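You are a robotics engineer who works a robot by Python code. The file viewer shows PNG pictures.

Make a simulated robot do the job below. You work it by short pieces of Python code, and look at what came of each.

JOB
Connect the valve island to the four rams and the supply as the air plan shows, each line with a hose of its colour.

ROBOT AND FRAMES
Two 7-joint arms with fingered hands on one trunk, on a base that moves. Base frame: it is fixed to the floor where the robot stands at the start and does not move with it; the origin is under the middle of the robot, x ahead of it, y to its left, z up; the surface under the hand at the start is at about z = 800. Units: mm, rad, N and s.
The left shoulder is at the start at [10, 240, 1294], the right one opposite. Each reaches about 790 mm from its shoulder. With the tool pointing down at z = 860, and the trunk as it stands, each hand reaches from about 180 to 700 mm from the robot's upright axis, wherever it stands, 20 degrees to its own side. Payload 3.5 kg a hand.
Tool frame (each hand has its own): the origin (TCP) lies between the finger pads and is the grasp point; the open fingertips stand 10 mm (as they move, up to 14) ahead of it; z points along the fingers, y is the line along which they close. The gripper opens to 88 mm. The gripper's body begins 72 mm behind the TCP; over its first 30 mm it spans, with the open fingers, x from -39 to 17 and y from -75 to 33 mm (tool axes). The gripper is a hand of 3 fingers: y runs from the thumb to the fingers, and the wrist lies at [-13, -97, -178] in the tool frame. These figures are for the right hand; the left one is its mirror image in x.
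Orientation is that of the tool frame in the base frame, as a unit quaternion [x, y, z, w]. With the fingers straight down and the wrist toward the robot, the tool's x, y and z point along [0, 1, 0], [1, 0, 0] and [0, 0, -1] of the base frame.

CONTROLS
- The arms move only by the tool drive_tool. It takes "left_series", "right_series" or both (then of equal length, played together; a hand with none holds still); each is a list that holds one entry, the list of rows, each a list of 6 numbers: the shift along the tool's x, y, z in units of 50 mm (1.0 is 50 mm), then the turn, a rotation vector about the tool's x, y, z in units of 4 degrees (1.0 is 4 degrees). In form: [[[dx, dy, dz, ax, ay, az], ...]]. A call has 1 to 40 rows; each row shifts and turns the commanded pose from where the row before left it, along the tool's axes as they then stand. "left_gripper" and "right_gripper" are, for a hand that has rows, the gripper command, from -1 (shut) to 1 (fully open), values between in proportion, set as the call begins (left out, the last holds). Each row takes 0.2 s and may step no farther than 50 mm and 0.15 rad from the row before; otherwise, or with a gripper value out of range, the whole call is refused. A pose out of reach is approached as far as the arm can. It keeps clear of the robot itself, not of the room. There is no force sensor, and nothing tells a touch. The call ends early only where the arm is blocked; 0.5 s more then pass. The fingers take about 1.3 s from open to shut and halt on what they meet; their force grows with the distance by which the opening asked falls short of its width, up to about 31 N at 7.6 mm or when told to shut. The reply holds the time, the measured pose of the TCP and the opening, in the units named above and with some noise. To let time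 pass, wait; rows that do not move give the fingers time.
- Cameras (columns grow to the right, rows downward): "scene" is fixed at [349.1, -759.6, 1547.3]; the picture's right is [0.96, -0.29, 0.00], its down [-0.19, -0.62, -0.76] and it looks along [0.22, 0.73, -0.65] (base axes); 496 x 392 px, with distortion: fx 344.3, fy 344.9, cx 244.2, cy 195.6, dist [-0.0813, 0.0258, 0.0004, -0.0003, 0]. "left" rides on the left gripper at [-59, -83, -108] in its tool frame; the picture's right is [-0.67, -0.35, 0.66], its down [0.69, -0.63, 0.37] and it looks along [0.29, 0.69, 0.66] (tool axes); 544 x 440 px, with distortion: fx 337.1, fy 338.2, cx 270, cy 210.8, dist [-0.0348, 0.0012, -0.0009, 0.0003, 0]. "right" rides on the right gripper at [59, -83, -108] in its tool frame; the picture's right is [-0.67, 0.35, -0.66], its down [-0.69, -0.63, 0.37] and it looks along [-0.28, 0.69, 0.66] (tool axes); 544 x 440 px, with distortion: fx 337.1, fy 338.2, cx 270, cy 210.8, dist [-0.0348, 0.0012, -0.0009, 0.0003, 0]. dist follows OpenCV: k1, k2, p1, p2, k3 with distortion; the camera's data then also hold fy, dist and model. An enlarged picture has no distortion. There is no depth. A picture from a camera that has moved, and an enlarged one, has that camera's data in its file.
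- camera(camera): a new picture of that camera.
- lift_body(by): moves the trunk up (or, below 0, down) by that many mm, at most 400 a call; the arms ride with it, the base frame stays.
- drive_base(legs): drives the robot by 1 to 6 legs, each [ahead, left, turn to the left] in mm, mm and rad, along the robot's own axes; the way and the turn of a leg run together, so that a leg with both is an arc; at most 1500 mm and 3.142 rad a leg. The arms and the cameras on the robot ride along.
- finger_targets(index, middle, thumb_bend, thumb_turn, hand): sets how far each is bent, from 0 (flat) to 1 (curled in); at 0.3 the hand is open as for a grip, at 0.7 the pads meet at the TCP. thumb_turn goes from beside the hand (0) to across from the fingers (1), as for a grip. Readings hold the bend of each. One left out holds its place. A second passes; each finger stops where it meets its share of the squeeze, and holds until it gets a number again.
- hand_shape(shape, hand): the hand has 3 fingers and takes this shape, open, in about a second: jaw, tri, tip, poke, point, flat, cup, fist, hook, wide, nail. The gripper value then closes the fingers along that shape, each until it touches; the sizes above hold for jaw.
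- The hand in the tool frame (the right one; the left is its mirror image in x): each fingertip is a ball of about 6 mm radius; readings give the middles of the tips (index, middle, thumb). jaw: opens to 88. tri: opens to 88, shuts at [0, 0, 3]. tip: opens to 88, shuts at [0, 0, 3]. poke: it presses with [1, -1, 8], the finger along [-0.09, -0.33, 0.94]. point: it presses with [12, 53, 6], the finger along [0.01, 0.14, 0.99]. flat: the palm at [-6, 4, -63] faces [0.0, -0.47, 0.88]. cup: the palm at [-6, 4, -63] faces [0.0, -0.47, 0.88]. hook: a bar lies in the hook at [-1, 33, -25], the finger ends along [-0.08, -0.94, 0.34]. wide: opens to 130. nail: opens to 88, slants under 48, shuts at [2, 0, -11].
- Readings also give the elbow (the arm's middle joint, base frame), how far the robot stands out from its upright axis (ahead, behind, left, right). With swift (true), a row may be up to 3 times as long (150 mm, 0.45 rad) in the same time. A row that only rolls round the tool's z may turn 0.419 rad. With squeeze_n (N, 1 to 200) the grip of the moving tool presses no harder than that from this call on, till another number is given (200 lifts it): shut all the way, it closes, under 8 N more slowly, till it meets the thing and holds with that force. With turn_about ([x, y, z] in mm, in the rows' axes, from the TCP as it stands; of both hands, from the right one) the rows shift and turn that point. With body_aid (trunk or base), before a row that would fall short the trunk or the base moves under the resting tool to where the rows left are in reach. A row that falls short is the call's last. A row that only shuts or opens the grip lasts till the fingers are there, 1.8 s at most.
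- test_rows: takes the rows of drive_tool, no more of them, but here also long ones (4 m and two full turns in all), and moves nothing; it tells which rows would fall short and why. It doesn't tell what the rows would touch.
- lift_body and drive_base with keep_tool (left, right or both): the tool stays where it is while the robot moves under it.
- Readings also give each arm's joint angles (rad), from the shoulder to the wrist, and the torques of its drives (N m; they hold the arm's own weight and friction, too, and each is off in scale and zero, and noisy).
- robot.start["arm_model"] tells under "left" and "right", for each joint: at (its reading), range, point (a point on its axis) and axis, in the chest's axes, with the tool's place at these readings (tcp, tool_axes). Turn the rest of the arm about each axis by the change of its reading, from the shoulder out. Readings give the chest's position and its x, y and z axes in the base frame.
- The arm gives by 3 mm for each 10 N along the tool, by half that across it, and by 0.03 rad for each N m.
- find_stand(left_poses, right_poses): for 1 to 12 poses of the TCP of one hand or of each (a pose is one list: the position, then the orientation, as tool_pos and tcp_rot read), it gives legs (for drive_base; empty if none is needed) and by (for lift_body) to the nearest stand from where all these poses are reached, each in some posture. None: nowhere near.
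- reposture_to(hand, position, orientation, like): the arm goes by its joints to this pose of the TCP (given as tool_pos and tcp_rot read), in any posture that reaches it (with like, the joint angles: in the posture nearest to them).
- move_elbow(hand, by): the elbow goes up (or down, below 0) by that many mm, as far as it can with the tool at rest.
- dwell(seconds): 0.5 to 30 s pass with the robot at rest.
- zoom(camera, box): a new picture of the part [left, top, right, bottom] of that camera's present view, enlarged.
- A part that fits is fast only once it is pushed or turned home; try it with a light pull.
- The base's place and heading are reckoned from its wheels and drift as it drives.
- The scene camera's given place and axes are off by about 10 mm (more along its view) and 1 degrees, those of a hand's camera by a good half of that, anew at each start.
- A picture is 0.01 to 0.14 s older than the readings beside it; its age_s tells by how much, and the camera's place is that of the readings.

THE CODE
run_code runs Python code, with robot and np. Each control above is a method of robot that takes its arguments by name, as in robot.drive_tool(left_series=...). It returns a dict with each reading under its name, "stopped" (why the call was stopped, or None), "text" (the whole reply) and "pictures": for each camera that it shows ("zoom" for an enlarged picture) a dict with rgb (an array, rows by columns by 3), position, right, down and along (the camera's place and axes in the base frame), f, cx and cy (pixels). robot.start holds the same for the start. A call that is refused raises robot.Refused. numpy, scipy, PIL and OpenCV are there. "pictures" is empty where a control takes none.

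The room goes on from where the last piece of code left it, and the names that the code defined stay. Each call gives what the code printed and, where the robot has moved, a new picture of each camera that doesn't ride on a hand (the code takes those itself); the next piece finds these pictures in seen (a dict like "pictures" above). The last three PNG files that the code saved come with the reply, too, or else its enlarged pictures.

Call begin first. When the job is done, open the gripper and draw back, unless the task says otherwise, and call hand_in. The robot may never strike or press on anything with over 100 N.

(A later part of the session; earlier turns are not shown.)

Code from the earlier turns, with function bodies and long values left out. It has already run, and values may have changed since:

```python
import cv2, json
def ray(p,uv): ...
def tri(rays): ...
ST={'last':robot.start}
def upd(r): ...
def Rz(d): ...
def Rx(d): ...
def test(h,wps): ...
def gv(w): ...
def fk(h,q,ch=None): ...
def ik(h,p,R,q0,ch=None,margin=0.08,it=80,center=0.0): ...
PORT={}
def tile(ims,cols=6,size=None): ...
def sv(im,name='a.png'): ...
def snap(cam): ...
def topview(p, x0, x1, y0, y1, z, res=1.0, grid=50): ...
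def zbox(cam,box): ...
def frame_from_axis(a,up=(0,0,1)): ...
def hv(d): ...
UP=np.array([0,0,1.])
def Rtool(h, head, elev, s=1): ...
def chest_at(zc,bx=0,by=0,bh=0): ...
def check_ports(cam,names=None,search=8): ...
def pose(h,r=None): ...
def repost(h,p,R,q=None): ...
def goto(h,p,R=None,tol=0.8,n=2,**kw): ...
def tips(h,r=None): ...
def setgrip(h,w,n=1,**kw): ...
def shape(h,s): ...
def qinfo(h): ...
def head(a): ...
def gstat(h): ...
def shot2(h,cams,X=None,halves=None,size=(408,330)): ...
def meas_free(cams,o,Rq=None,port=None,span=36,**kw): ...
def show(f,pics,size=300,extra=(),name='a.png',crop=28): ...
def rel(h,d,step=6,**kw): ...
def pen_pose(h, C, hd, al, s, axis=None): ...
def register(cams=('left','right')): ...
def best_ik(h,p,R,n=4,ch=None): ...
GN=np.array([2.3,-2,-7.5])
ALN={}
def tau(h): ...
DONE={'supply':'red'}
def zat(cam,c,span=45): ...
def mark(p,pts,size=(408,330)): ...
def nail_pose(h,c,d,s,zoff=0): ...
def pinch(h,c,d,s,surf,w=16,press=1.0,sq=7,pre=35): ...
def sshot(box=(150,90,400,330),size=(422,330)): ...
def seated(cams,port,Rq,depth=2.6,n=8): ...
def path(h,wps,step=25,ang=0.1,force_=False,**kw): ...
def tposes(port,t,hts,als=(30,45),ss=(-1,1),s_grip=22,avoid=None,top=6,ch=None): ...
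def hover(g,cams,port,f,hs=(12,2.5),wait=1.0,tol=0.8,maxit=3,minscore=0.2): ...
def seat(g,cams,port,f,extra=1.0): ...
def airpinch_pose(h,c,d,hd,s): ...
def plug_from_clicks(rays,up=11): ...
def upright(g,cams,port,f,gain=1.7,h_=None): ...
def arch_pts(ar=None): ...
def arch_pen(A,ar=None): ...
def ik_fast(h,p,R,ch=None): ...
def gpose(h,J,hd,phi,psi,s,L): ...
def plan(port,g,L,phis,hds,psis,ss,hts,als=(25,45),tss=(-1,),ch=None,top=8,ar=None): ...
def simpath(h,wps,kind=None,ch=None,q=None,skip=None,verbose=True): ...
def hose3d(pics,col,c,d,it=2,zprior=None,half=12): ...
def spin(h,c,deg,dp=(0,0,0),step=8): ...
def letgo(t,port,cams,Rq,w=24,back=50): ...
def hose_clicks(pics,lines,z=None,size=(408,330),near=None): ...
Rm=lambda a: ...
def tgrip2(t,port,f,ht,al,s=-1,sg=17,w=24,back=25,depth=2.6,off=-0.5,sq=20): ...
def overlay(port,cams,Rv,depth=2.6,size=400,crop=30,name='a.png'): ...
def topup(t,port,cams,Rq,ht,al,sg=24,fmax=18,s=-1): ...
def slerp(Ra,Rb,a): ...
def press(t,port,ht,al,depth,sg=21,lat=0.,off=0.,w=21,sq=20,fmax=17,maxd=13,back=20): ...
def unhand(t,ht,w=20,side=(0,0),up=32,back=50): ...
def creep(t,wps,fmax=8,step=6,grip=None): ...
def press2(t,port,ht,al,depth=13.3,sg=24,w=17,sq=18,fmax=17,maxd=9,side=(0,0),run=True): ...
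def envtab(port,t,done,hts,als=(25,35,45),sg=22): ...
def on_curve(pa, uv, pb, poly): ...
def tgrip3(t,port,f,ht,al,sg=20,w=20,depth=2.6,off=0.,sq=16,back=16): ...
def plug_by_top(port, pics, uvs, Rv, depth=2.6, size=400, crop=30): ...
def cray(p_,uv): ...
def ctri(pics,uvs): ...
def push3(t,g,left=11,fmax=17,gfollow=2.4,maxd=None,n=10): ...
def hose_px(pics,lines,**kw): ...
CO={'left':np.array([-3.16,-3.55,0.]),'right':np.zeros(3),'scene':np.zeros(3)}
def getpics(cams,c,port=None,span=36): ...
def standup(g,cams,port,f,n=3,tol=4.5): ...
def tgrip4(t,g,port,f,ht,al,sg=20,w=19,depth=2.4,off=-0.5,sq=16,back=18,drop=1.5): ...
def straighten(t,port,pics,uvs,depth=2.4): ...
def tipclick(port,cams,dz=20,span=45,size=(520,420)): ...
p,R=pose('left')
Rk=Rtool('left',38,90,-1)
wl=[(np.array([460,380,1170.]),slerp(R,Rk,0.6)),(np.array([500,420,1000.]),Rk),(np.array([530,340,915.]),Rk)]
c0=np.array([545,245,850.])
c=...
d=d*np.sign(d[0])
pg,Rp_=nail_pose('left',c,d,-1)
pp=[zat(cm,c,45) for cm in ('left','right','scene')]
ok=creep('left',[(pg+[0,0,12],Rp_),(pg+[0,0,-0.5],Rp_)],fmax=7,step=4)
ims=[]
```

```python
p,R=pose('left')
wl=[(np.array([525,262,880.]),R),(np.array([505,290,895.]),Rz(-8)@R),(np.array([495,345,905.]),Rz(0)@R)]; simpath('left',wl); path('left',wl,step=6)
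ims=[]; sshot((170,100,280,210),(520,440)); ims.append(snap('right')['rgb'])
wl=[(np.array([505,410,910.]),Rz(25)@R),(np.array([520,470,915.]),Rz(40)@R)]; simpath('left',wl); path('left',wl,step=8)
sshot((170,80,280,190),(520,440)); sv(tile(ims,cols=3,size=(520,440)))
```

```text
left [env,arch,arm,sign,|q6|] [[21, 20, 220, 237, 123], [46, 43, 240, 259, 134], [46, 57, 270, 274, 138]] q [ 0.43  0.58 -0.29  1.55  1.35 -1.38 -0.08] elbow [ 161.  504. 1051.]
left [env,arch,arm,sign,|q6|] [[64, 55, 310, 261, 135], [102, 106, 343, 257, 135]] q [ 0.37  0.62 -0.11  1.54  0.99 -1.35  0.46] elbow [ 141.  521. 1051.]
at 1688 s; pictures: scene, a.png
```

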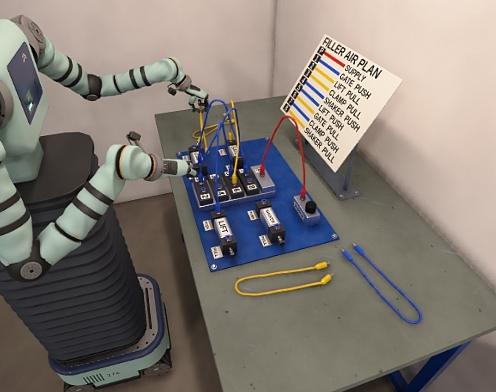

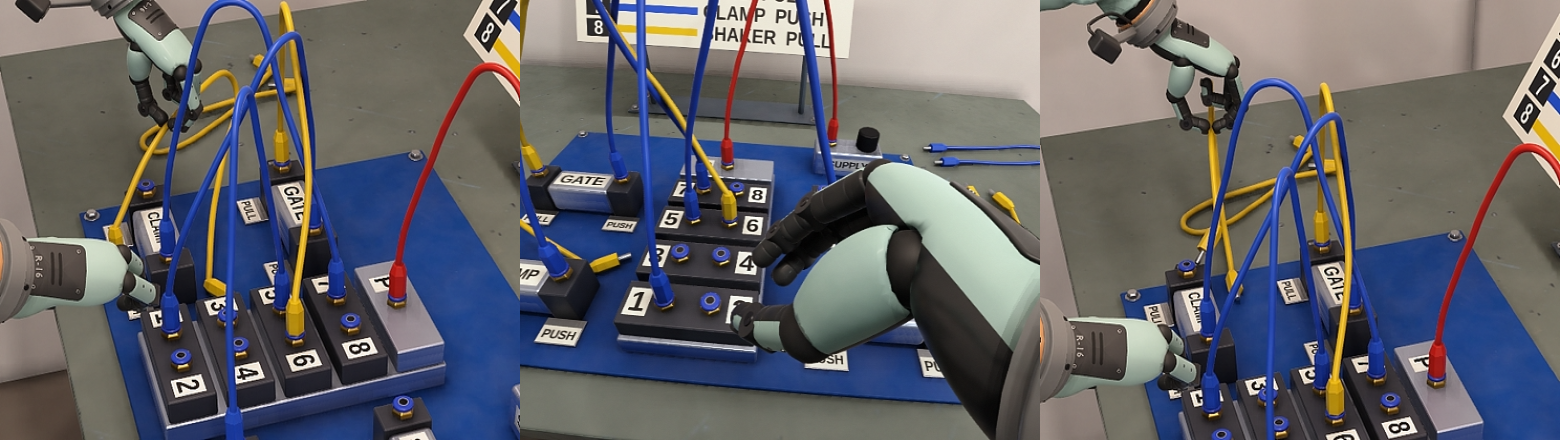

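```python
p,R=pose('left')
wl=[(np.array([500,560,925.]),R),(np.array([490,640,900.]),Rz(-15)@R),(np.array([500,645,830.]),Rz(-35)@R)]; simpath('left',wl); print(test('left',wl+[(np.array([500,645,803.]),Rz(-35)@R)]).split('\n')[0])
path('left',wl[:1],step=10)
r=upd(robot.drive_base(legs=[[66,157,0]],keep_tool='left')) if False else None
print(pose('right')[0])
```

```text
left [env,arch,arm,sign,|q6|] [[122, 162, 392, 277, 129], [104, 245, 407, 334, 124], [69, 280, 393, 363, -1]] q [ 0.96  0.82  0.66  0.05  1.05 -1.2  -1.53] elbow [ 245.  550. 1202.]
left hand would fall short: row 3, 4 (row 3: the arm is stretched; short by 16.0 mm and 0.087 rad; the last pose is in reach with the trunk moved by -150.0 mm; with body_aid the robot looks for a place from which the rows are in reach)
[393.363  28.796 974.7  ]
at 1691 s; pictures: scene
```

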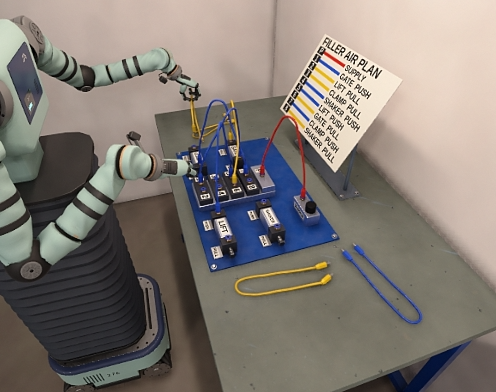

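```python
pr_,Rr_=pose('right'); wr=[(np.array([395,-50,1010.]),Rr_),(np.array([470,-200,1120.]),Rz(25)@Rr_)]; simpath('right',wr); path('right',wr,step=25)
r=upd(robot.drive_base(legs=[[55,150,0]],keep_tool='both')); print(r['stopped'],r['robot x, y, heading'])
r=upd(robot.lift_body(by=-100.,keep_tool='both')); print(r['stopped'],r['chest position'],qinfo('right'),qinfo('left'))
w2=wl[1:]+[(np.array([500,645,804.]),Rz(-35)@R)]; simpath('left',w2); path('left',w2,step=10)
setgrip('left',20,n=3); rel('left',[0,0,50],step=10)
w3=[(np.array([470,660,1040.]),Rtool('left',65,90,-1))]; path('left',w3,step=25)
pl=snap('left'); sv(tile([pl['rgb'],topview(pl,360,760,400,770,804,res=0.7)],cols=2,size=(544,580)))
```

```text
right [env,arch,arm,sign,|q6|] [[103, 54, 425, 387, 140], [144, 90, 483, 379, 140]] q [ 0.35  0.95  0.13  1.72  2.04 -1.57  0.8 ] elbow [ 137. -365. 1123.]
None [49.9, 261.7, 0.018]
None [55.5, 263.1, 1173.0] right q [ 0.16  1.33  0.52  1.46  2.62 -1.86  0.68] margin 0.25 elbow [150.8, -268.3, 1116.3] left q [ 0.32  0.71 -0.03  2.19  1.24 -1.94  1.03] margin 0.32 elbow [184.4, 696.7, 952.7]
left [env,arch,arm,sign,|q6|] [[104, 244, 530, 335, 166], [34, 276, 529, 364, 159], [8, 277, 526, 368, 154]] q [ 0.21  0.67  0.14  1.63  1.55 -1.54 -0.29] elbow [149. 691. 940.]
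at 1710 s; pictures: scene, a.png
```

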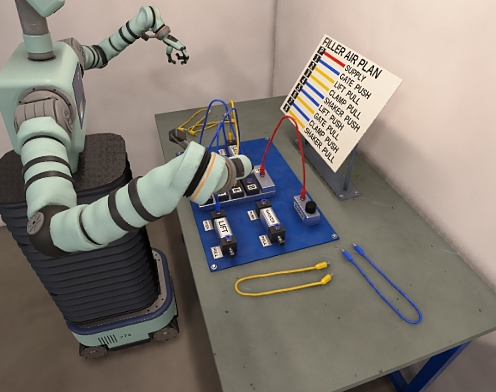

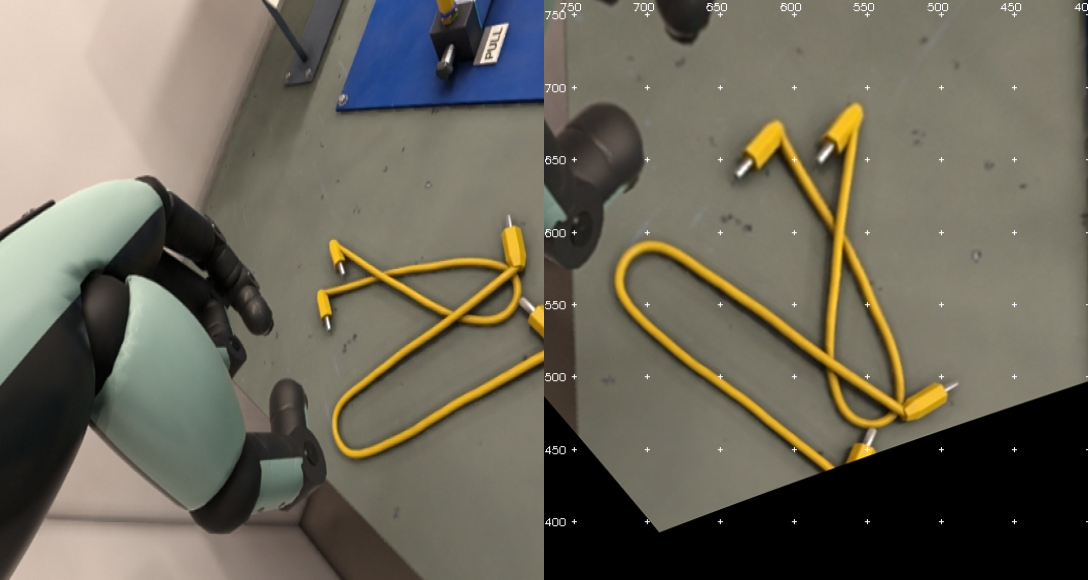

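```python
r=upd(robot.lift_body(by=100.,keep_tool='both')); print(r['stopped'],r['chest position'])
shape('right','nail'); pr_,Rr_=pose('right'); Rp=Rtool('right',105,90,1)
wr=[(np.array([480,-120,1240.]),slerp(Rr_,Rp,0.4)),(np.array([470,0,1240.]),slerp(Rr_,Rp,0.7))]; simpath('right',wr); path('right',wr,step=30)
wl=[(np.array([610,600,1150.]),Rtool('left',75,90,-1))]; simpath('left',wl); path('left',wl,step=30)
r=upd(robot.drive_base(legs=[[38,250,0]])); print(r['stopped'],r['robot x, y, heading'],pose('left')[0],pose('right')[0],qinfo('left'))
wr=[(np.array([480,400,1220.]),Rp),(np.array([480,520,1100.]),Rp)]; simpath('right',wr); print(test('right',wr).split('\n')[0])
```

```text
None [32.6, 263.6, 1274.2]
right [env,arch,arm,sign,|q6|] [[291, 205, 535, 391, 173], [354, 144, 538, 401, 165]] q [ 0.75  1.41 -0.17  2.11  2.06 -1.67  1.21] elbow [ 208. -253. 1275.]
left [env,arch,arm,sign,|q6|] [[260, 327, 519, 321, 172]] q [ 0.83  0.86 -0.16  1.54  1.55 -1.85  0.67] elbow [ 283.  701. 1178.]
None [79.0, 512.2, 0.021] [ 638.792  849.508 1151.7  ] [ 502.333  250.012 1240.6  ] left q [ 0.84  0.88 -0.17  1.55  1.57 -1.85  0.69] margin 0.96 elbow [311.7, 953.6, 1178.5]
right [env,arch,arm,sign,|q6|] [[352, 163, 361, 380, 172], [282, 108, 257, 369, 203]] q [ 1.28  0.59 -1.09  2.13  1.48 -2.05  2.08] elbow [ 412.  200. 1230.]
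every row is in reach
at 1720 s; pictures: scene
```

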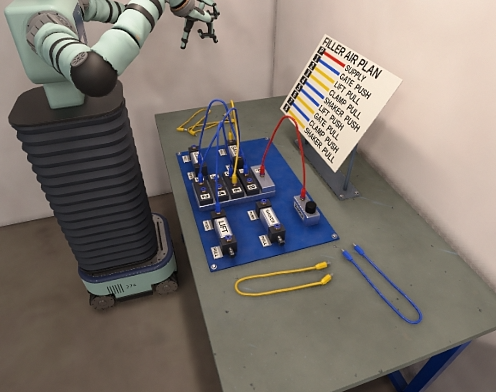

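```python
wr=[(np.array([480,400,1220.]),Rp),(np.array([500,620,1090.]),Rp)]; simpath('right',wr); path('right',wr,step=30)
r=upd(robot.lift_body(by=-165.,keep_tool='both')); print(r['stopped'],r['chest position'],qinfo('right'),qinfo('left'))
c0=np.array([585,712,804.]); p_,R_=nail_pose('right',c0,hv(145),1)
wr=[(np.array([520,680,1060.]),Rtool('right',115,90,1)),(p_+[-5,-10,95],R_)]; o=simpath('right',wr+[(p_,R_)]); print(test('right',wr+[(p_,R_)]).split('\n')[0])
if np.min(o,0)[1]>15 and np.min(o,0)[4]>0:
    path('right',wr,step=25)
    pp=[zat('right',c0,50)]; c,d=hose3d(pp,'yellow',c0,hv(145),zprior=804,half=6)
    sv(tile([mark(pp[0],[c,c+d*10,c-d*10],size=(480,400))],cols=1))
```

```text
right [env,arch,arm,sign,|q6|] [[352, 163, 361, 380, 172], [287, 126, 174, 378, 198]] q [ 1.38  0.29 -1.15  1.76  1.39 -1.98  2.03] elbow [ 421.  298. 1230.]
None [111.7, 513.3, 1112.2] right q [ 1.93  0.43 -0.98  1.83  2.   -2.27  2.29] margin 0.59 elbow [469.2, 311.3, 1192.6] left q [ 1.34  1.16 -0.23  1.55  2.06 -2.21  1.02] margin 0.65 elbow [366.7, 971.8, 1126.4]
right [env,arch,arm,sign,|q6|] [[210, 104, 133, 337, 219], [82, 76, 140, 307, 149], [1, 78, 216, 305, 123]] q [ 1.26  0.02 -0.98  1.15  1.05 -1.23  0.64] elbow [423. 362. 965.]
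every row is in reach
hose at [582.2 708.  804. ] head 138.8 pitch 3.0 views [13] sv 0.00
at 1730 s; pictures: scene, a.png
```

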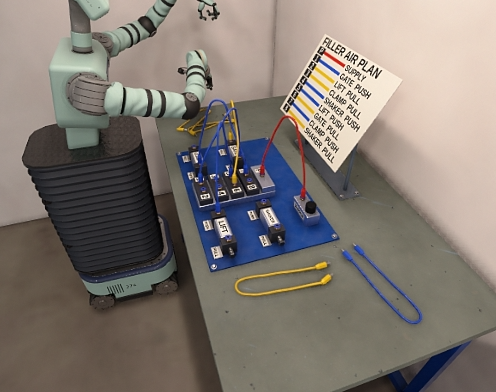

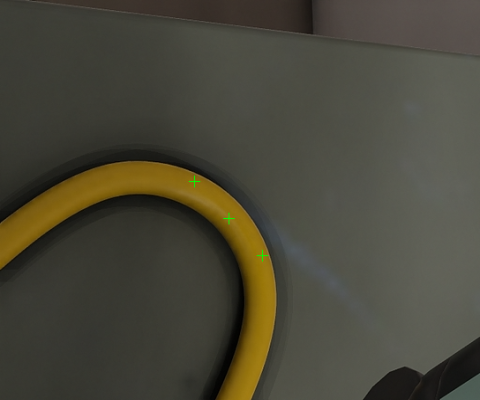

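```python
pinch('right',c,hv(140),1,800.5,w=17); rel('right',[0,-3,25],step=6)
p,R=pose('right')
wr=[(np.array([565,680,930.]),Rz(-8)@R@Rx(-8)),(np.array([540,640,1050.]),Rz(-25)@R@Rx(-18))]; simpath('right',wr); path('right',wr,step=12,ang=0.06)
r=upd(robot.lift_body(by=160.,keep_tool='both')); print(r['stopped'],r['chest position']); print(qinfo('right'))
wr=[(np.array([530,600,1170.]),Rz(-45)@R@Rx(-22))]; simpath('right',wr); path('right',wr,step=12,ang=0.06); upd(robot.dwell(seconds=1))
ims=[]; sshot((140,20,300,160),(500,430)); ims.append(snap('right')['rgb']); sv(tile(ims,cols=2,size=(520,430))); print(gstat('right'))
for bx,by in ((0,200),(0,280),(30,350),(-10,130)):
    ch=chest_at(1272,bx,by); print(bx,by,tposes('clamp_pull','left',(-140,-125,-110,-95),als=(40,),ss=(-1,),ch=ch))
    for hx in (55,70):
        for tl in (0,-22):
            b=best_ik('right',np.array([455,318,1115.]),Rtool('right',hx,90,1)@Rx(tl),ch=ch); print('   ',hx,tl,None if b is None else (round(b[0],2),b[1].round(2),b[2].round()))
```

```text
tips [[591.5, 719.3, 808.2], [573.2, 697.5, 808.3]]
w 0.9 tips [[3.6, 4.7, -9.9], [-7.2, -3.2, -42.0], [1.9, -8.8, -11.2]] gap -2.4
right [env,arch,arm,sign,|q6|] [[50, 45, 197, 307, 139], [80, 43, 173, 303, 175]] q [ 1.51  0.25 -0.81  1.95  1.29 -2.24  1.88] elbow [ 469.  322. 1048.]
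None [65.4, 511.9, 1271.4]
right q [ 1.14  0.28 -1.16  1.77  0.74 -1.63  1.69] margin 0.68 elbow [402.5, 278.1, 1157.8]
right [env,arch,arm,sign,|q6|] [[217, 97, 168, 387, 178]] q [ 1.17  0.12 -0.86  1.9   1.05 -2.49  2.1 ] elbow [ 398.  323. 1158.]
w 0.0 tips [[3.1, 4.6, -9.3], [-7.3, -1.9, -49.8], [1.7, -10.8, -11.1]] gap 0.2
0 200 [(-140, 40, -1, 0.13, 33, None), (-125, 40, -1, 0.11, 33, None), (-110, 40, -1, 0.14, 33, None), (-95, 40, -1, 0.2, 33, None)]
    55 0 (np.float64(1.21), array([ 1.73,  0.04, -1.3 ,  1.21,  1.94, -2.36,  2.92]), array([ 320.,   80., 1302.]))
    55 -22 (np.float64(1.48), array([ 2.26, -0.16, -2.  ,  1.2 ,  2.17, -1.84,  2.88]), array([ 247.,  164., 1395.]))
    70 0 (np.float64(1.02), array([ 1.43, -0.  , -0.97,  1.36,  1.62, -2.6 ,  2.7 ]), array([ 318.,   64., 1222.]))
    70 -22 (np.float64(1.42), array([ 1.01, -0.31, -0.78,  1.43,  0.54, -2.6 ,  2.22]), array([ 242.,  110., 1115.]))
0 280 [(-140, 40, -1, 0.16, 33, None), (-125, 40, -1, 0.15, 33, None), (-110, 40, -1, 0.19, 33, None), (-95, 40, -1, 0.24, 33, None)]
    55 0 (np.float64(0.94), array([ 1.82,  0.34, -1.51,  1.57,  1.99, -2.13,  2.92]), array([ 335.,   84., 1352.]))
    55 -22 (np.float64(1.76), array([ 2.59, -0.15, -2.34,  1.57,  2.23, -1.26,  2.76]), array([ 192.,  255., 1458.]))
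    70 0 (np.float64(1.14), array([ 1.37,  0.27, -1.02,  1.67,  1.81, -2.68,  2.82]), array([ 335.,   62., 1222.]))
    70 -22 (np.float64(1.11), array([ 0.81, -0.19, -0.71,  1.76,  0.43, -2.61,  2.  ]), array([ 228.,  144., 1069.]))
30 350 [(-140, 40, -1, 0.18, 33, None), (-125, 40, -1, 0.2, 33, None), (-110, 40, -1, 0.25, 33, None), (-95, 40, -1, 0.28, 33, None)]
    55 0 (np.float64(0.89), array([ 2.06,  0.54, -1.81,  1.9 ,  1.98, -1.75,  2.89]), array([ 341.,  113., 1431.]))
    55 -22 (np.float64(1.53), array([ 0.58, -0.32, -0.61,  1.9 ,  0.02, -2.63,  1.84]), array([ 201.,  235., 1038.]))
    70 0 (np.float64(0.71), array([ 1.59,  0.62, -1.33,  2.  ,  1.84, -2.24,  2.8 ]), array([ 366.,   53., 1313.]))
    70 -22 (np.float64(1.15), array([ 0.51, -0.25, -0.62,  2.06,  0.02, -2.39,  1.5 ]), array([ 192.,  214., 1023.]))
-10 130 [(-140, 40, -1, 0.14, 33, None), (-125, 40, -1, 0.1, 33, None), (-110, 40, -1, 0.11, 33, None), (-95, 40, -1, 0.17, 33, None)]
    55 0 (np.float64(1.42), array([ 1.78, -0.32, -1.1 ,  0.61,  1.61, -2.23,  2.58]), array([ 252.,  100., 1285.]))
    55 -22 None
    70 0 (np.float64(1.07), array([ 1.57, -0.26, -0.9 ,  0.9 ,  1.31, -2.29,  2.38]), array([ 273.,   69., 1244.]))
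    70 -22 (np.float64(1.31), array([ 1.52, -0.29, -1.1 ,  1.01,  1.11, -2.41,  2.56]), array([ 264.,   75., 1226.]))
at 1750 s; pictures: scene, a.png
```

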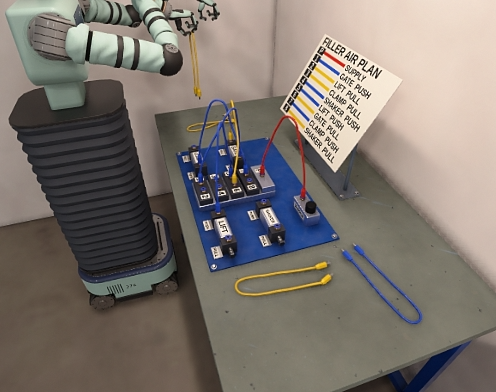

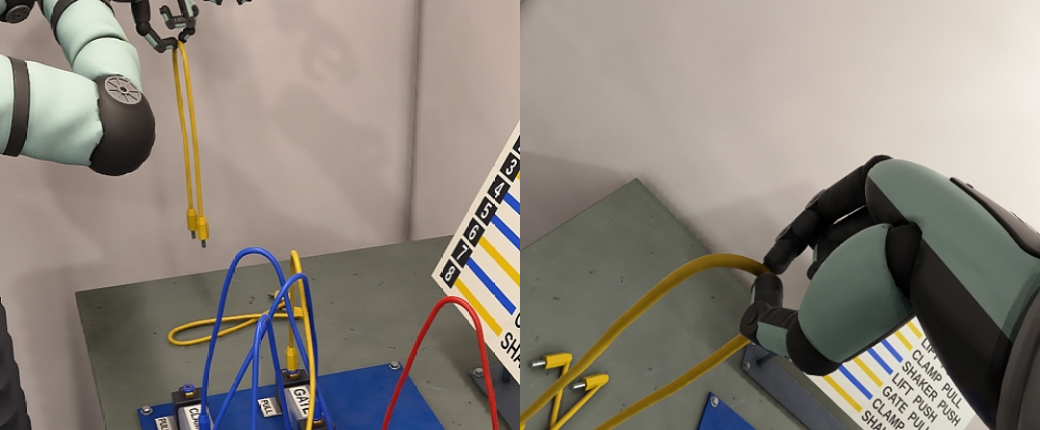

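```python
port='clamp_pull'; ht,al=-100,40
R1=Rtool('right',106,90,1)@Rx(-5)
wr=[(np.array([540,590,1175.]),R1)]; simpath('right',wr); path('right',wr,step=12)
r=upd(robot.drive_base(legs=[[-45,-150,0]])); print(r['stopped'],r['robot x, y, heading'],pose('right')[0])
r=upd(robot.drive_base(legs=[[-35,-130,0]],keep_tool='right')); print(r['stopped'],r['robot x, y, heading'],pose('right')[0],qinfo('right'))
wr=[(np.array([470,318,1160.]),R1)]; simpath('right',wr); path('right',wr,step=8); print(qinfo('right'))
pT,RT=pen_pose('left',PORT[port]+[0,0,31],ht,al,-1); preT=pT-hv(ht)*75+[0,0,22]
shape('left','jaw'); wl=[(np.array([510,520,1050.]),RT),(preT,RT)]; simpath('left',wl); path('left',wl,step=25,grip=gv(20)); print(qinfo('left'))
register(('left',)); o_,pic_=check_ports('right',search=7); print({k:v[:2].round(1).tolist() for k,v in o_.items()})
pp=tipclick(port,('left','scene','right'),dz=35,span=60)
```

```text
right [env,arch,arm,sign,|q6|] [[254, 119, 173, 384, 229]] q [ 1.29  0.25 -0.77  1.78  1.42 -2.29  1.87] elbow [ 418.  296. 1204.]
None [40.9, 360.8, 0.021] [ 498.779  440.715 1174.1  ]
None [11.8, 234.9, 0.027] [ 498.881  443.115 1175.5  ] right q [ 1.54 -0.09 -0.8   1.13  1.15 -1.91  1.62] margin 0.31 elbow [321.1, 134.2, 1253.1]
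right [env,arch,arm,sign,|q6|] [[268, 127, 74, 366, 200]] q [ 1.24  0.23 -0.77  1.76  1.34 -2.25  1.83] elbow [ 340.   24. 1191.]
right q [ 1.35  0.33 -0.9   1.77  1.41 -2.12  1.87] margin 0.73 elbow [350.8, 5.0, 1225.9]
left [env,arch,arm,sign,|q6|] [[239, 224, 173, 323, 159], [89, 111, 159, 285, 132]] q [ 0.26  0.38 -0.08  1.62  1.4  -1.32  0.51] elbow [ 122.  580. 1004.]
left q [ 0.26  0.38 -0.08  1.63  1.4  -1.33  0.52] margin 0.78 elbow [119.6, 579.5, 1006.0]
left 2 [ 0.2 -1. ]; drift {'d': array([-2.379,  1.018,  0.   ]), 'th': np.float64(-0.07714293566131275)} rms 0.22
{}
at 1768 s; pictures: scene, a.png
```

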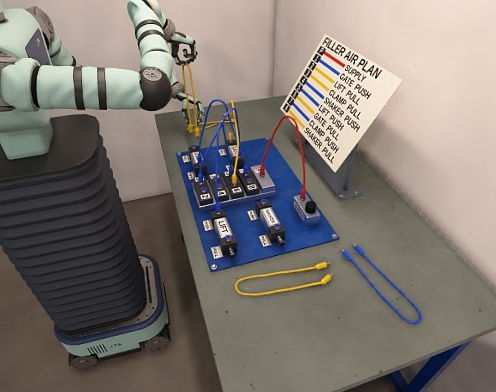

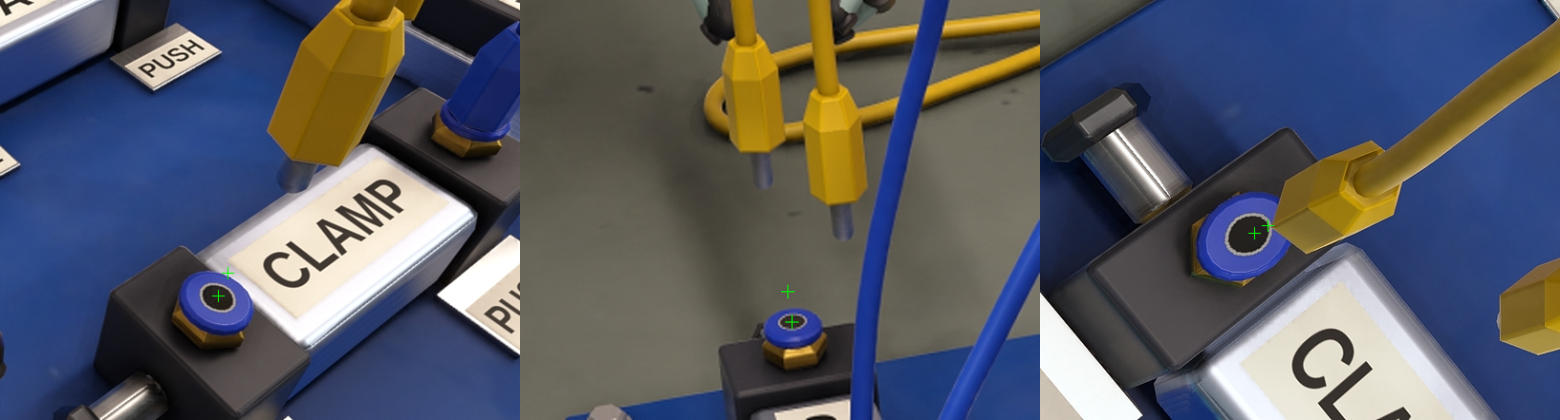

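```python
cams=('left','scene')
X,e=tri([ray(pp[0],np.array([294,188])*[544/520,442/420]),ray(pp[1],np.array([764-520,187])*[496/520,388/420])]); print((X-PORT[port]).round(1),np.round(e,1))
d=PORT[port]+[0,0,22]-X; rel('right',d,step=5); upd(robot.dwell(seconds=1.5))
f,pics=meas_free(cams,PORT[port]+[0,0,35],port=port,dp=2.5)
f,pics,ok=hover('right',cams,port,f,wait=1.3); print(ok)
if ok: f,pics=seat('right',cams,port,f,extra=-0.5)
show(f,pics,size=400,extra=[PORT[port]])
```

```text
[-4.1 -2.1 44.7] [0.6 0.6]
left aligned [ 0.2 -0.2  0.2]; scene aligned [-0.3  0.   0. ]; 
 shoulder [465.2 335.8 896.3] tilt [-0.3  0.4] score [0.39 0.39] shift 0.0 tip-port [-0.2  0.2 23.6]
left aligned [ 0.2 -0.2  0.2]; scene aligned [-0.2  0.1  0.2]; tip-port [ 0.7  0.5 11. ] tilt [-0.  -0.2] score [0.37 0.45] shift 0.0
scene aligned [-0.1  0.1  0.2]; tip-port [ 0.9 -0.5  3.1] tilt [-0.   0.4] score [0.37 0.47] shift 0.0
tip-port [-0.1 -0.4  2. ] tilt [ 0.1 -0.2] score [0.35 0.45] shift 0.0
True
tip-port [-0.4  0.3 -1.4] tilt [ 0.  -0.3] score [0.35 0.46] shift 0.0
at 1779 s; pictures: scene, a.png
```

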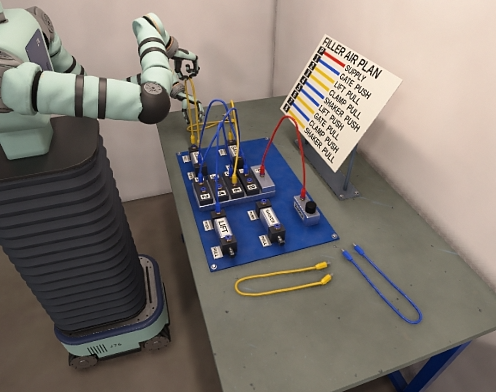

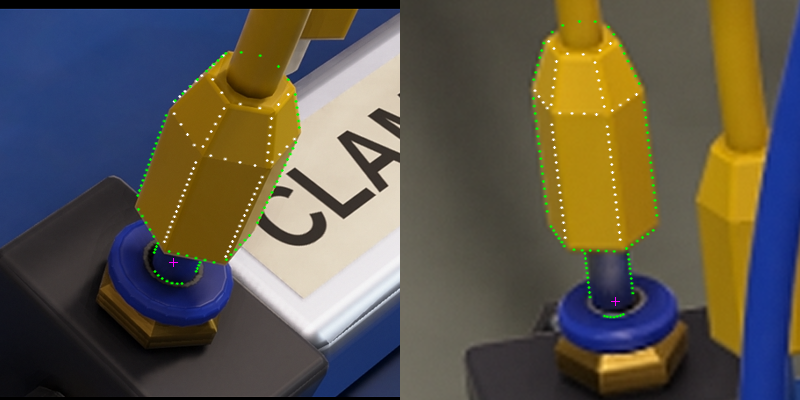

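```python
tgrip4('left','right',port,f,ht,al,off=0.)
Rv=frame_from_axis((0,0,-1),f[1][:,1]); pics=overlay(port,cams,Rv)
```

```text
F [ 0.2  0.  -0.2] h [ 3.7 -7.  -0.5] lat [-17.  -17.2  18.1] z [ 4.1 -4.4  0.7]
w 12.4 tips [[-6.2, 11.8, 3.2], [8.7, 11.2, 2.0], [-0.4, -9.5, 1.6]] gap 9.0 [-0.8  0.6  0.6]
at 1786 s; pictures: scene, a.png
```

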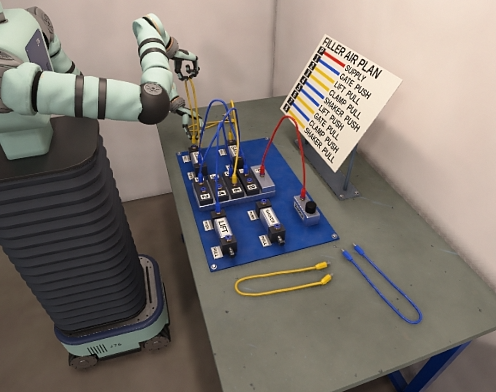

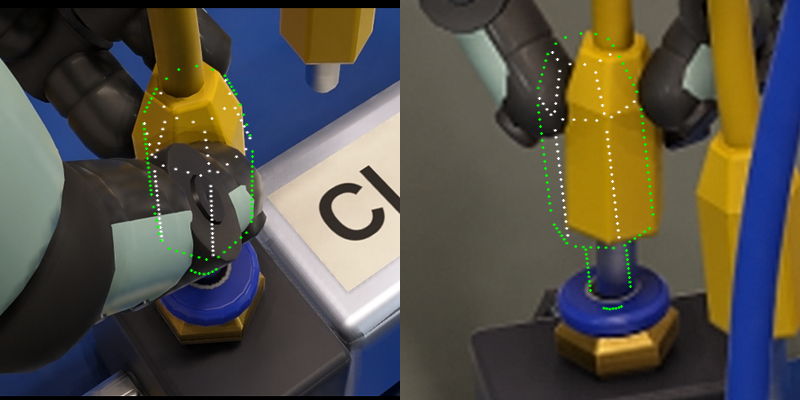

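```python
straighten('left',port,pics,[(181,88),(613-400,45)])
push3('left','right',left=10)
unhand('left',ht,w=19,up=20,back=55)
fs,pics=seated(cams,port,Rv,depth=13.8); show(fs,pics,size=400); print(pose('right')[0])
```

```text
top [ 3.7  0.6 40.1] 1.1
lean [ 0.9 -5.   0. ]
[0.3 0.1 1.8]
-0.3 mm 4.4 N; -4.1 mm 5.8 N; -5.3 mm 10.0 N; -8.5 mm 13.5 N; -12.8 mm 11.8 N; -14.9 mm 17.0 N; [ 0.  3. 17.] w 11.8 tips [[-4.8, 12.1, 2.9], [8.5, 11.8, 1.9], [-2.1, -8.1, 1.6]] gap 8.0
tip-port [ -0.1   1.  -14.4] tilt [0.2 1.5] score [0.32 0.35]
[ 473.717  320.318 1099.8  ]
at 1798 s; pictures: scene, a.png
```

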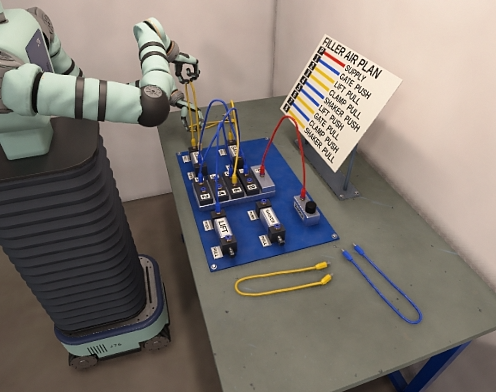

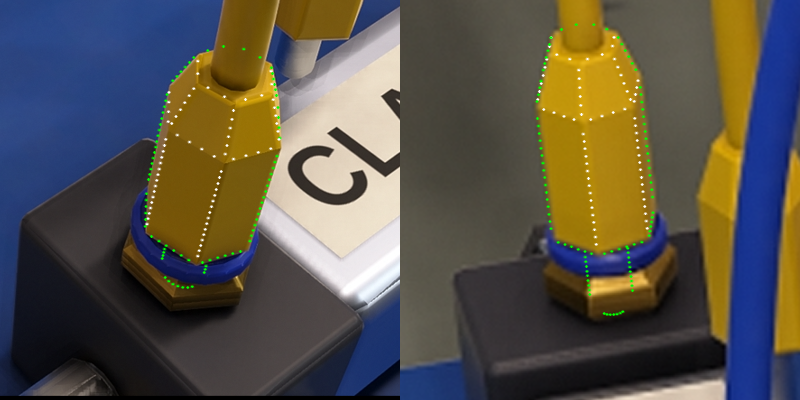

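```python
DONE['clamp_pull']='yellow'
p,R=pose('left'); path('left',[(np.array([480,470,990.]),R),(np.array([470,520,1040.]),R)],step=20); shape('left','nail')
p,R=pose('right'); R2=Rtool('right',85,90,1)@Rx(-3); wr=[(p+[0,0,12],R),(np.array([440,305,1106.]),slerp(R,R2,0.5)),(np.array([412,292,1097.]),R2)]; simpath('right',wr); path('right',wr,step=6)
r=upd(robot.drive_base(legs=[[-52,-85,0]],keep_tool='both')); print(r['stopped'],r['robot x, y, heading'],qinfo('right'))
c0=np.array([405,268,958.]); pg,Rg=airpinch_pose('left',c0,-UP,-80,-1)
ps_=np.array([390,460,1020.]); q,ok=ik('left',ps_,Rg,np.array([1.25,1.1,-2.25,1.9,-0.9,-1.4,-1.5])); print(ok,q.round(2),fk('left',q)[2][3].round())
pg3,Rg3=gpose('left',PORT['p3']+[0,0,44],113,90,0,-1,70)
simpath('left',[(pg-Rg[:,2]*50,Rg),(pg,Rg),(np.array([410,200,995.]),Rg3),(np.array([465,150,995.]),Rg3),(pg3+[0,0,15],Rg3),(pg3-[0,0,14],Rg3)],q=q,kind='nail')
```

```text
right [env,arch,arm,sign,|q6|] [[219, 118, 168, 355, 199], [224, 115, 169, 370, 215], [219, 107, 167, 394, 245]] q [ 1.33  0.31 -1.11  1.93  1.69 -2.56  2.71] elbow [ 347.   10. 1212.]
None [-42.0, 147.8, 0.018] right q [ 1.46  0.07 -1.11  1.44  1.42 -2.23  2.37] margin 0.47 elbow [291.5, 8.1, 1231.4]
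True [ 1.27  1.26 -2.36  1.6  -1.34 -1.48 -1.05] [ 163.  638. 1276.]
left [env,arch,arm,sign,|q6|] [[54, 110, 120, 374, 140], [50, 64, 105, 365, 135], [77, 45, 75, 371, 137], [79, 0, 42, 322, 133], [62, -11, 18, 279, 121], [40, -2, 20, 276, 120]] q [ 1.17  0.37 -1.94  1.25 -0.55 -1.2  -1.85] elbow [ 264.  425. 1151.]
at 1809 s; pictures: scene
```

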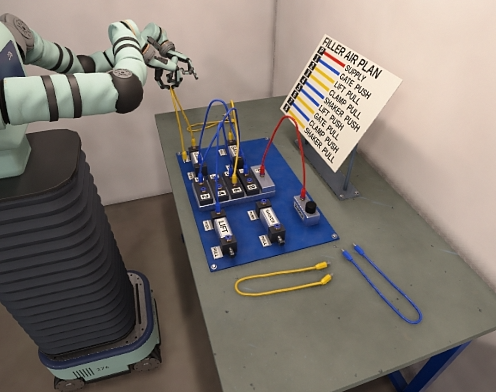

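```python
repost('left',ps_,Rg,q); setgrip('left',22,n=2)
w=[(pg-Rg[:,2]*110+[-10,0,10],Rg),(pg-Rg[:,2]*55+[-3,0,0],Rg)]; path('left',w,step=15); upd(robot.dwell(seconds=0.6))
pp=[zat(cm,c0,60) for cm in ('left','scene')]
try: c,d=hose3d(pp,'yellow',c0,-UP)
except Exception as e: print(e); c,d=c0,-UP
sv(tile([mark(p_,[c,c+d*20,c-d*20],size=(500,410)) for p_ in pp]+[cv2.resize(zat('scene',[405,270,900],90)['rgb'],(500,410))],cols=3))
```

```text
hose at [407.5 270.  958. ] head -141.7 pitch -89.7 views [13] sv 0.00
at 1819 s; pictures: scene, a.png
```

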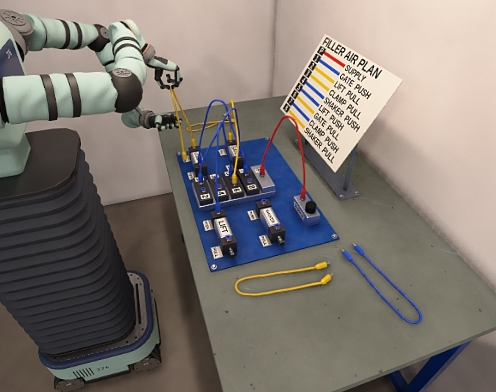

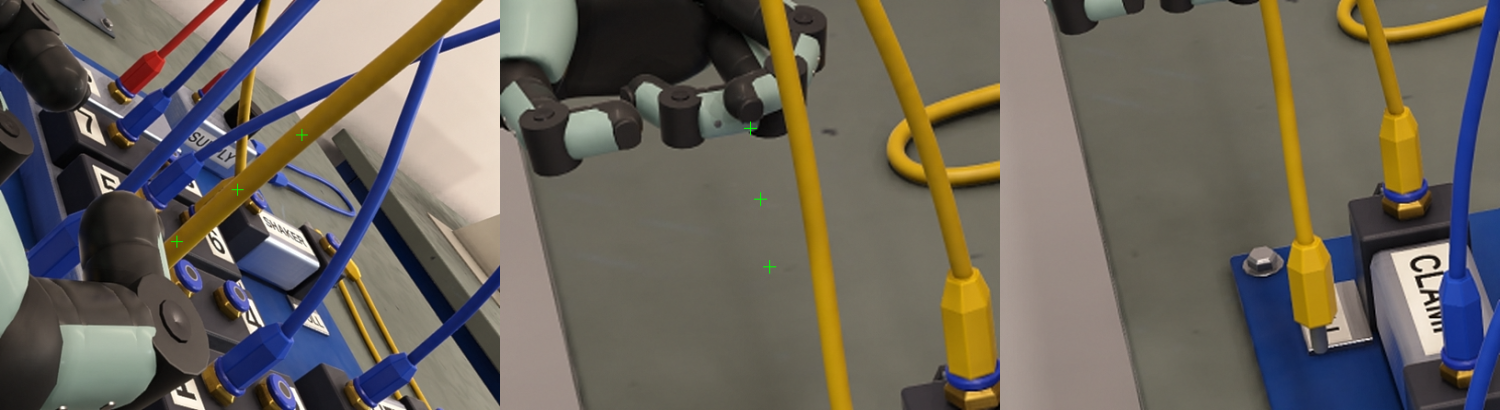

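```python
c,d=hose_clicks(pp,[((190,232),(310,128)),((298,130),(323,270))],z=958,size=(500,410))
z3=zat('scene',[405,270,900],90); o,dd=ray(z3,np.array([308,240])*np.array(z3['rgb'].shape[1::-1])/[500,410]); J=o+dd*(c[1]-o[1])/dd[1]; print('joint',J.round(1))
c=c+d*((J[2]+70-c[2])/d[2]); pg,Rg=airpinch_pose('left',c,d,-78,-1)
goto('left',pg-Rg[:,2]*25,Rg,step=10,n=1); upd(robot.dwell(seconds=0.5))
pp=[zat(cm,c,45) for cm in ('left','scene')]
sv(tile([mark(p_,[c,c+d*20,c-d*20],size=(500,410)) for p_ in pp],cols=2))
```

```text
hose [420.  253.8 958. ] [ 0.04 -0.07 -1.  ] sv 0.49
joint [421.5 253.8 893.7]
at 1822 s; pictures: scene, a.png
```

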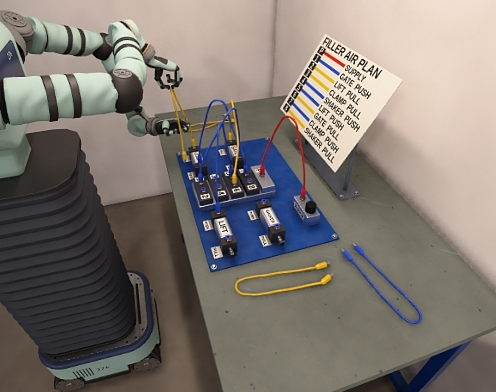

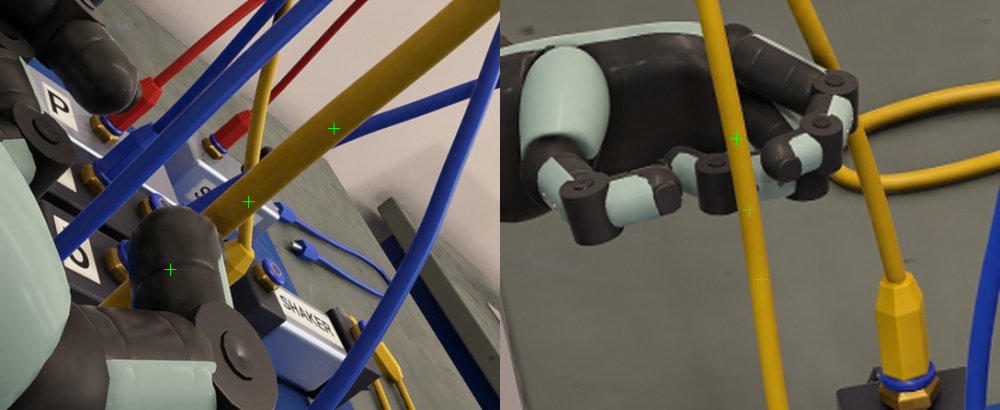

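```python
goto('left',pg+[0,1,0],Rg,step=6,tol=0.7); print((tips('left')-c).round(1).tolist())
setgrip('left',0,n=2,squeeze_n=7); print(gstat('left'))
ims=[]; shot2('left',('left','scene'),size=(500,410)); sv(tile(ims,cols=2))
```

```text
[[15.7, 7.3, -1.6], [-10.0, 30.5, -13.5], [-19.5, 2.0, -4.4]]
w 0.0 tips [[-2.9, 3.2, -9.6], [7.3, -3.3, -41.7], [-2.1, -9.8, -10.6]] gap -2.2
at 1827 s; pictures: scene, a.png
```

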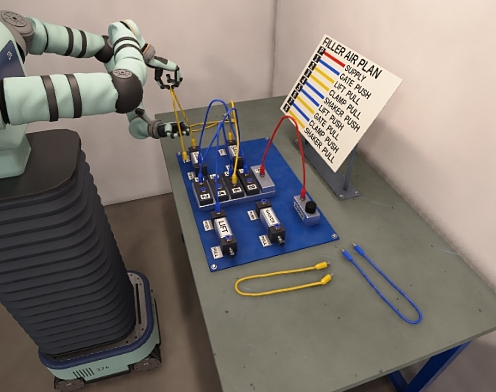

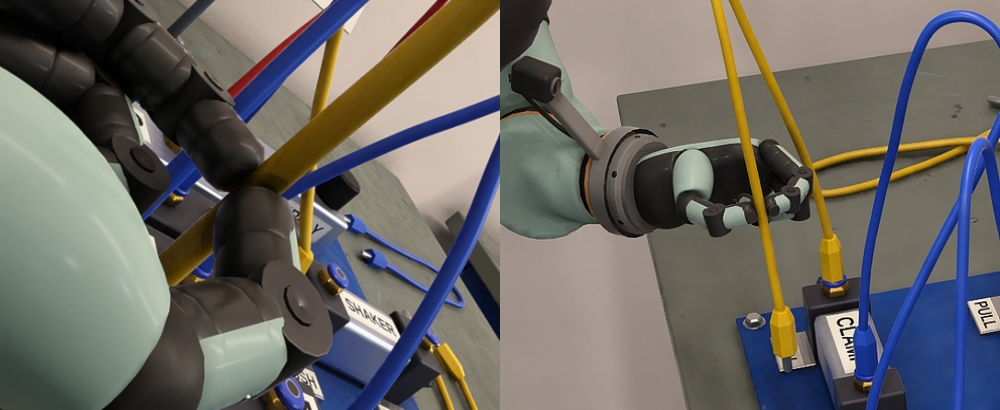

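```python
setgrip('right',28,n=3); rel('right',[-5,-5,60],step=12)
port='p3'; ht,al=77,42
pT,RT=pen_pose('right',PORT[port]+[0,0,31],ht,al,-1); p,R=pose('right')
wr=[(np.array([400,150,1180.]),slerp(R,RT,0.2)),(np.array([390,0,1130.]),slerp(R,RT,0.7)),(np.array([390,-10,1010.]),RT),(np.array([405,20,945.]),RT)]
simpath('right',wr); path('right',wr[:2],step=25); shape('right','jaw'); path('right',wr[2:],step=20,grip=gv(20)); print(qinfo('right'))
register(('right',))
p,R=pose('left'); R3=Rz(13)@R; off=R3@(GN*[-1,1,1])
wl=[(np.array([412,215,992.])-off,slerp(R,R3,0.5)),(np.array([420,172,994.])-off,R3),(np.array([465,150,995.])-off,R3),(np.array([495,135,995.])-off,R3)]
simpath('left',wl); path('left',wl,step=7); upd(robot.dwell(seconds=1.5))
ims=[snap('left')['rgb'],snap('right')['rgb']]; sshot((160,90,290,220),(544,440)); sv(tile(ims,cols=3,size=(544,440)))
```

```text
right [env,arch,arm,sign,|q6|] [[282, 117, 159, 439, 231], [250, 95, 234, 439, 169], [132, 67, 249, 394, 112], [71, 33, 210, 369, 99]] q [ 0.19  0.71 -0.51  2.04  0.67 -0.99  1.6 ] elbow [  64. -269. 1041.]
right q [ 0.21  0.72 -0.53  2.04  0.66 -0.99  1.63] margin 0.47 elbow [66.0, -272.3, 1043.8]
right 4 [-0.5  0.3]; drift {'d': array([-1.929,  0.681,  0.   ]), 'th': np.float64(-0.06636713960141613)} rms 0.06
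left [env,arch,arm,sign,|q6|] [[67, 37, 177, 357, 127], [81, 23, 132, 362, 133], [73, 1, 115, 318, 128], [63, -12, 113, 288, 120]] q [ 1.09  0.47 -1.76  1.38 -0.64 -1.2  -1.96] elbow [ 251.  456. 1144.]
at 1845 s; pictures: scene, a.png
```

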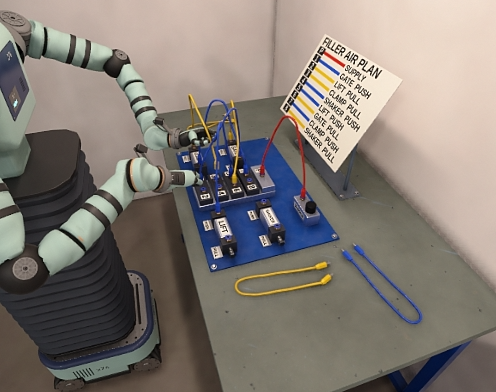

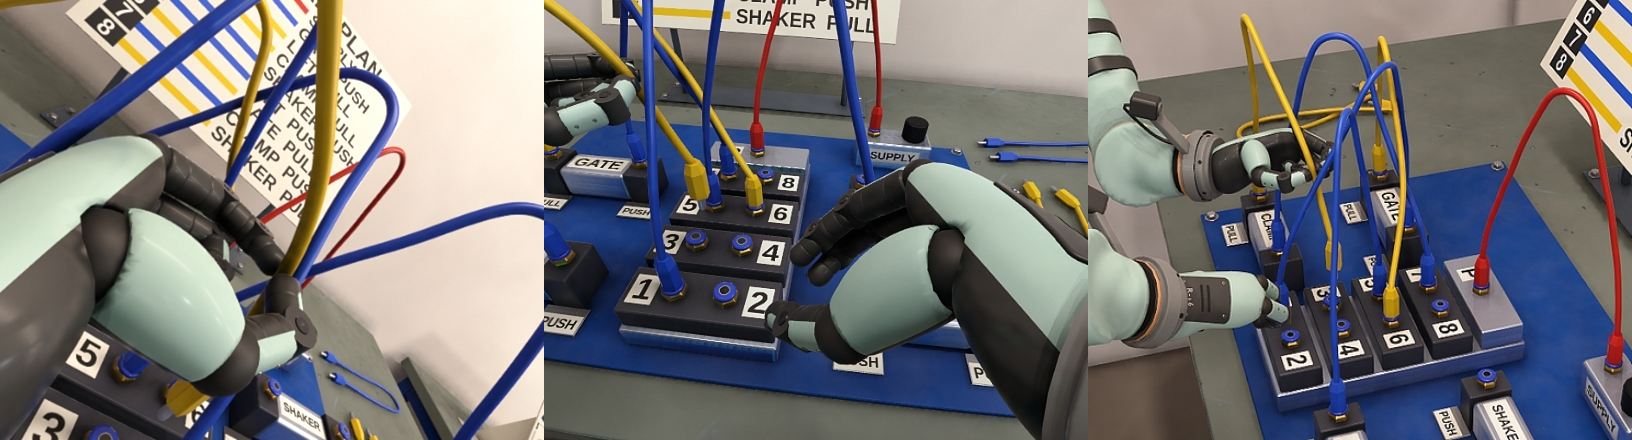

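```python
pr=snap('right'); zs=zbox('scene',(160,90,290,220)); sc=np.array(zs['rgb'].shape[1::-1])/[544,440]
X,e=tri([ray(pr,(697-544,182)),ray(zs,np.array([1333-1088,256])*sc)]); print((X-PORT[port]).round(1),e)
cams=('right','scene','left')
f,pics=meas_free(cams,X-[0,0,11],port=port,dp=3); show(f,pics,size=400,extra=[PORT[port]])
```

```text
[  2.9 -10.3  56.4] [np.float64(0.16612400323922966), np.float64(0.16612400323936496)]
right aligned [ 0.2 -0.6 -0.2]; 
 shoulder [506.3 112.3 904.7] tilt [0.3 0.1] score [0.53 0.27 0.33] shift 0.9 tip-port [  3.9 -10.4  30. ]
at 1845 s; pictures: a.png
```

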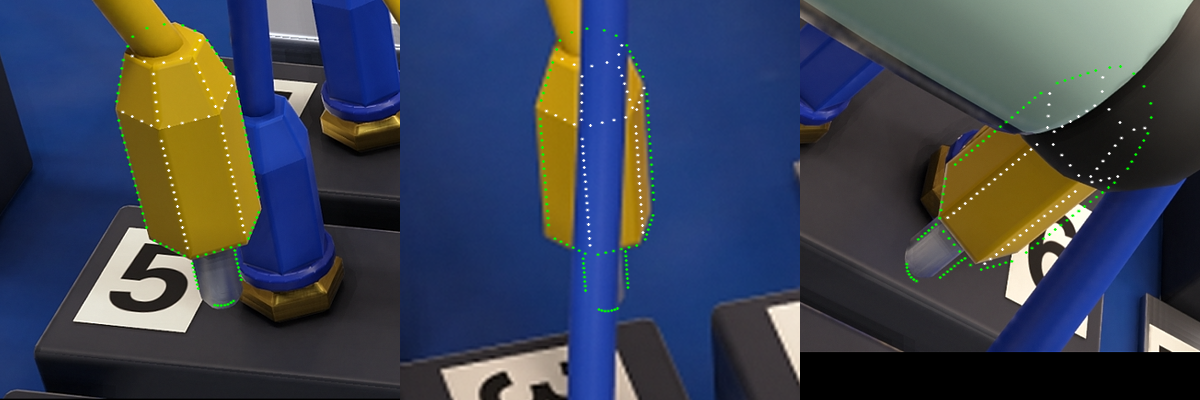

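```python
rel('left',[-3.5,9,-12],step=4); upd(robot.dwell(seconds=1))
ST['tf']=tau('right'); creep('right',[(np.array([440,40,930.]),RT),(np.array([472,58,915.]),RT)],fmax=12,step=8)
cams=('right','left')
f,pics=meas_free(cams,f[0]+[-3.5,9,-12],f[1],port=port,dp=3)
f,pics,ok=hover('left',cams,port,f,hs=(9,2.5)); print(ok)
if ok: f,pics=seat('left',cams,port,f,extra=-0.5)
show(f,pics,size=400,extra=[PORT[port]])
```

```text
F [-2. -2.  1.] err [-0.  -0.2  2.2]; F [-2. -1.  0.] err [-0.  -0.4 -0.9]; 
right aligned [ 0.1 -0.5 -0.2]; 
 shoulder [503.9 123.4 891. ] tilt [-1.1 -0.1] score [0.48 0.22] shift 0.2 tip-port [ 1.2  0.7 16.2]
right aligned [ 0.1 -0.6 -0.2]; left aligned [-1.3 -1.1 -0.4]; tip-port [-1.9 -0.5 11.5] tilt [-0.5 -0.1] score [0.49 0.25] shift 0.0
tip-port [ 1.7  0.6 -0.8] tilt [-1.2 -0.2] score [0.45 0.24] shift 0.3
left aligned [-0.9 -2.8  0.8]; tip-port [-1.  -1.3  5. ] tilt [-0.5 -0.1] score [0.52 0.25] shift 0.1
tip-port [1.5 1.2 0.8] tilt [-0.6  0. ] score [0.44 0.23] shift 0.3
tip-port [-0.5  0.8  1.9] tilt [-1.2 -0.1] score [0.44 0.25] shift 0.5
True
tip-port [ 0.1 -0.6 -2.2] tilt [-1.4 -0.2] score [0.41 0.23] shift 0.4
at 1862 s; pictures: scene, a.png
```

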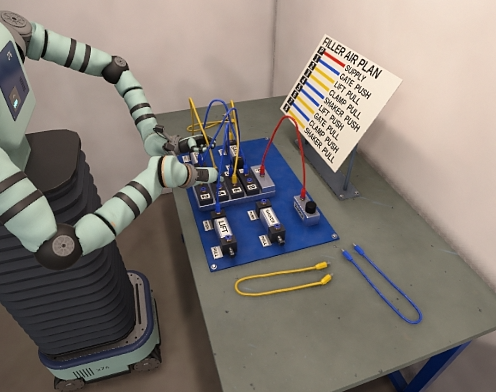

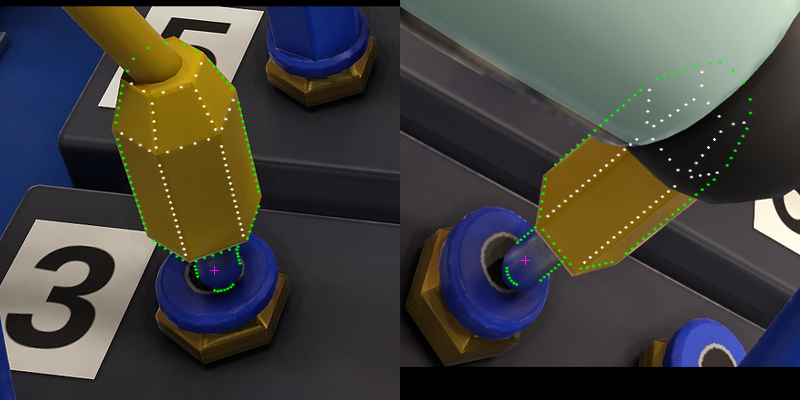

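```python
def manual_align(cam,pic,uv,port):
    o,dd=cray(pic,uv); P=PORT[port]; v=P-o; d=v-dd*(v@dd); CO[cam]=CO[cam]+d; ALN.pop(cam,None); print(cam,'offset',CO[cam].round(1))
manual_align('left',pics[1],(500-400,262),port)
f,pics=meas_free(cams,f[0]+[0,-1,2],f[1],port=port,dp=1.5); show(f,pics,size=400,extra=[PORT[port]])
```

```text
left offset [ 0.5 -2.7  1.8]

 shoulder [500.7 120.7 876.2] tilt [-0.1  0. ] score [0.52 0.2 ] shift 0.3 tip-port [-1.7 -2.   1.5]
at 1862 s; pictures: a.png
```

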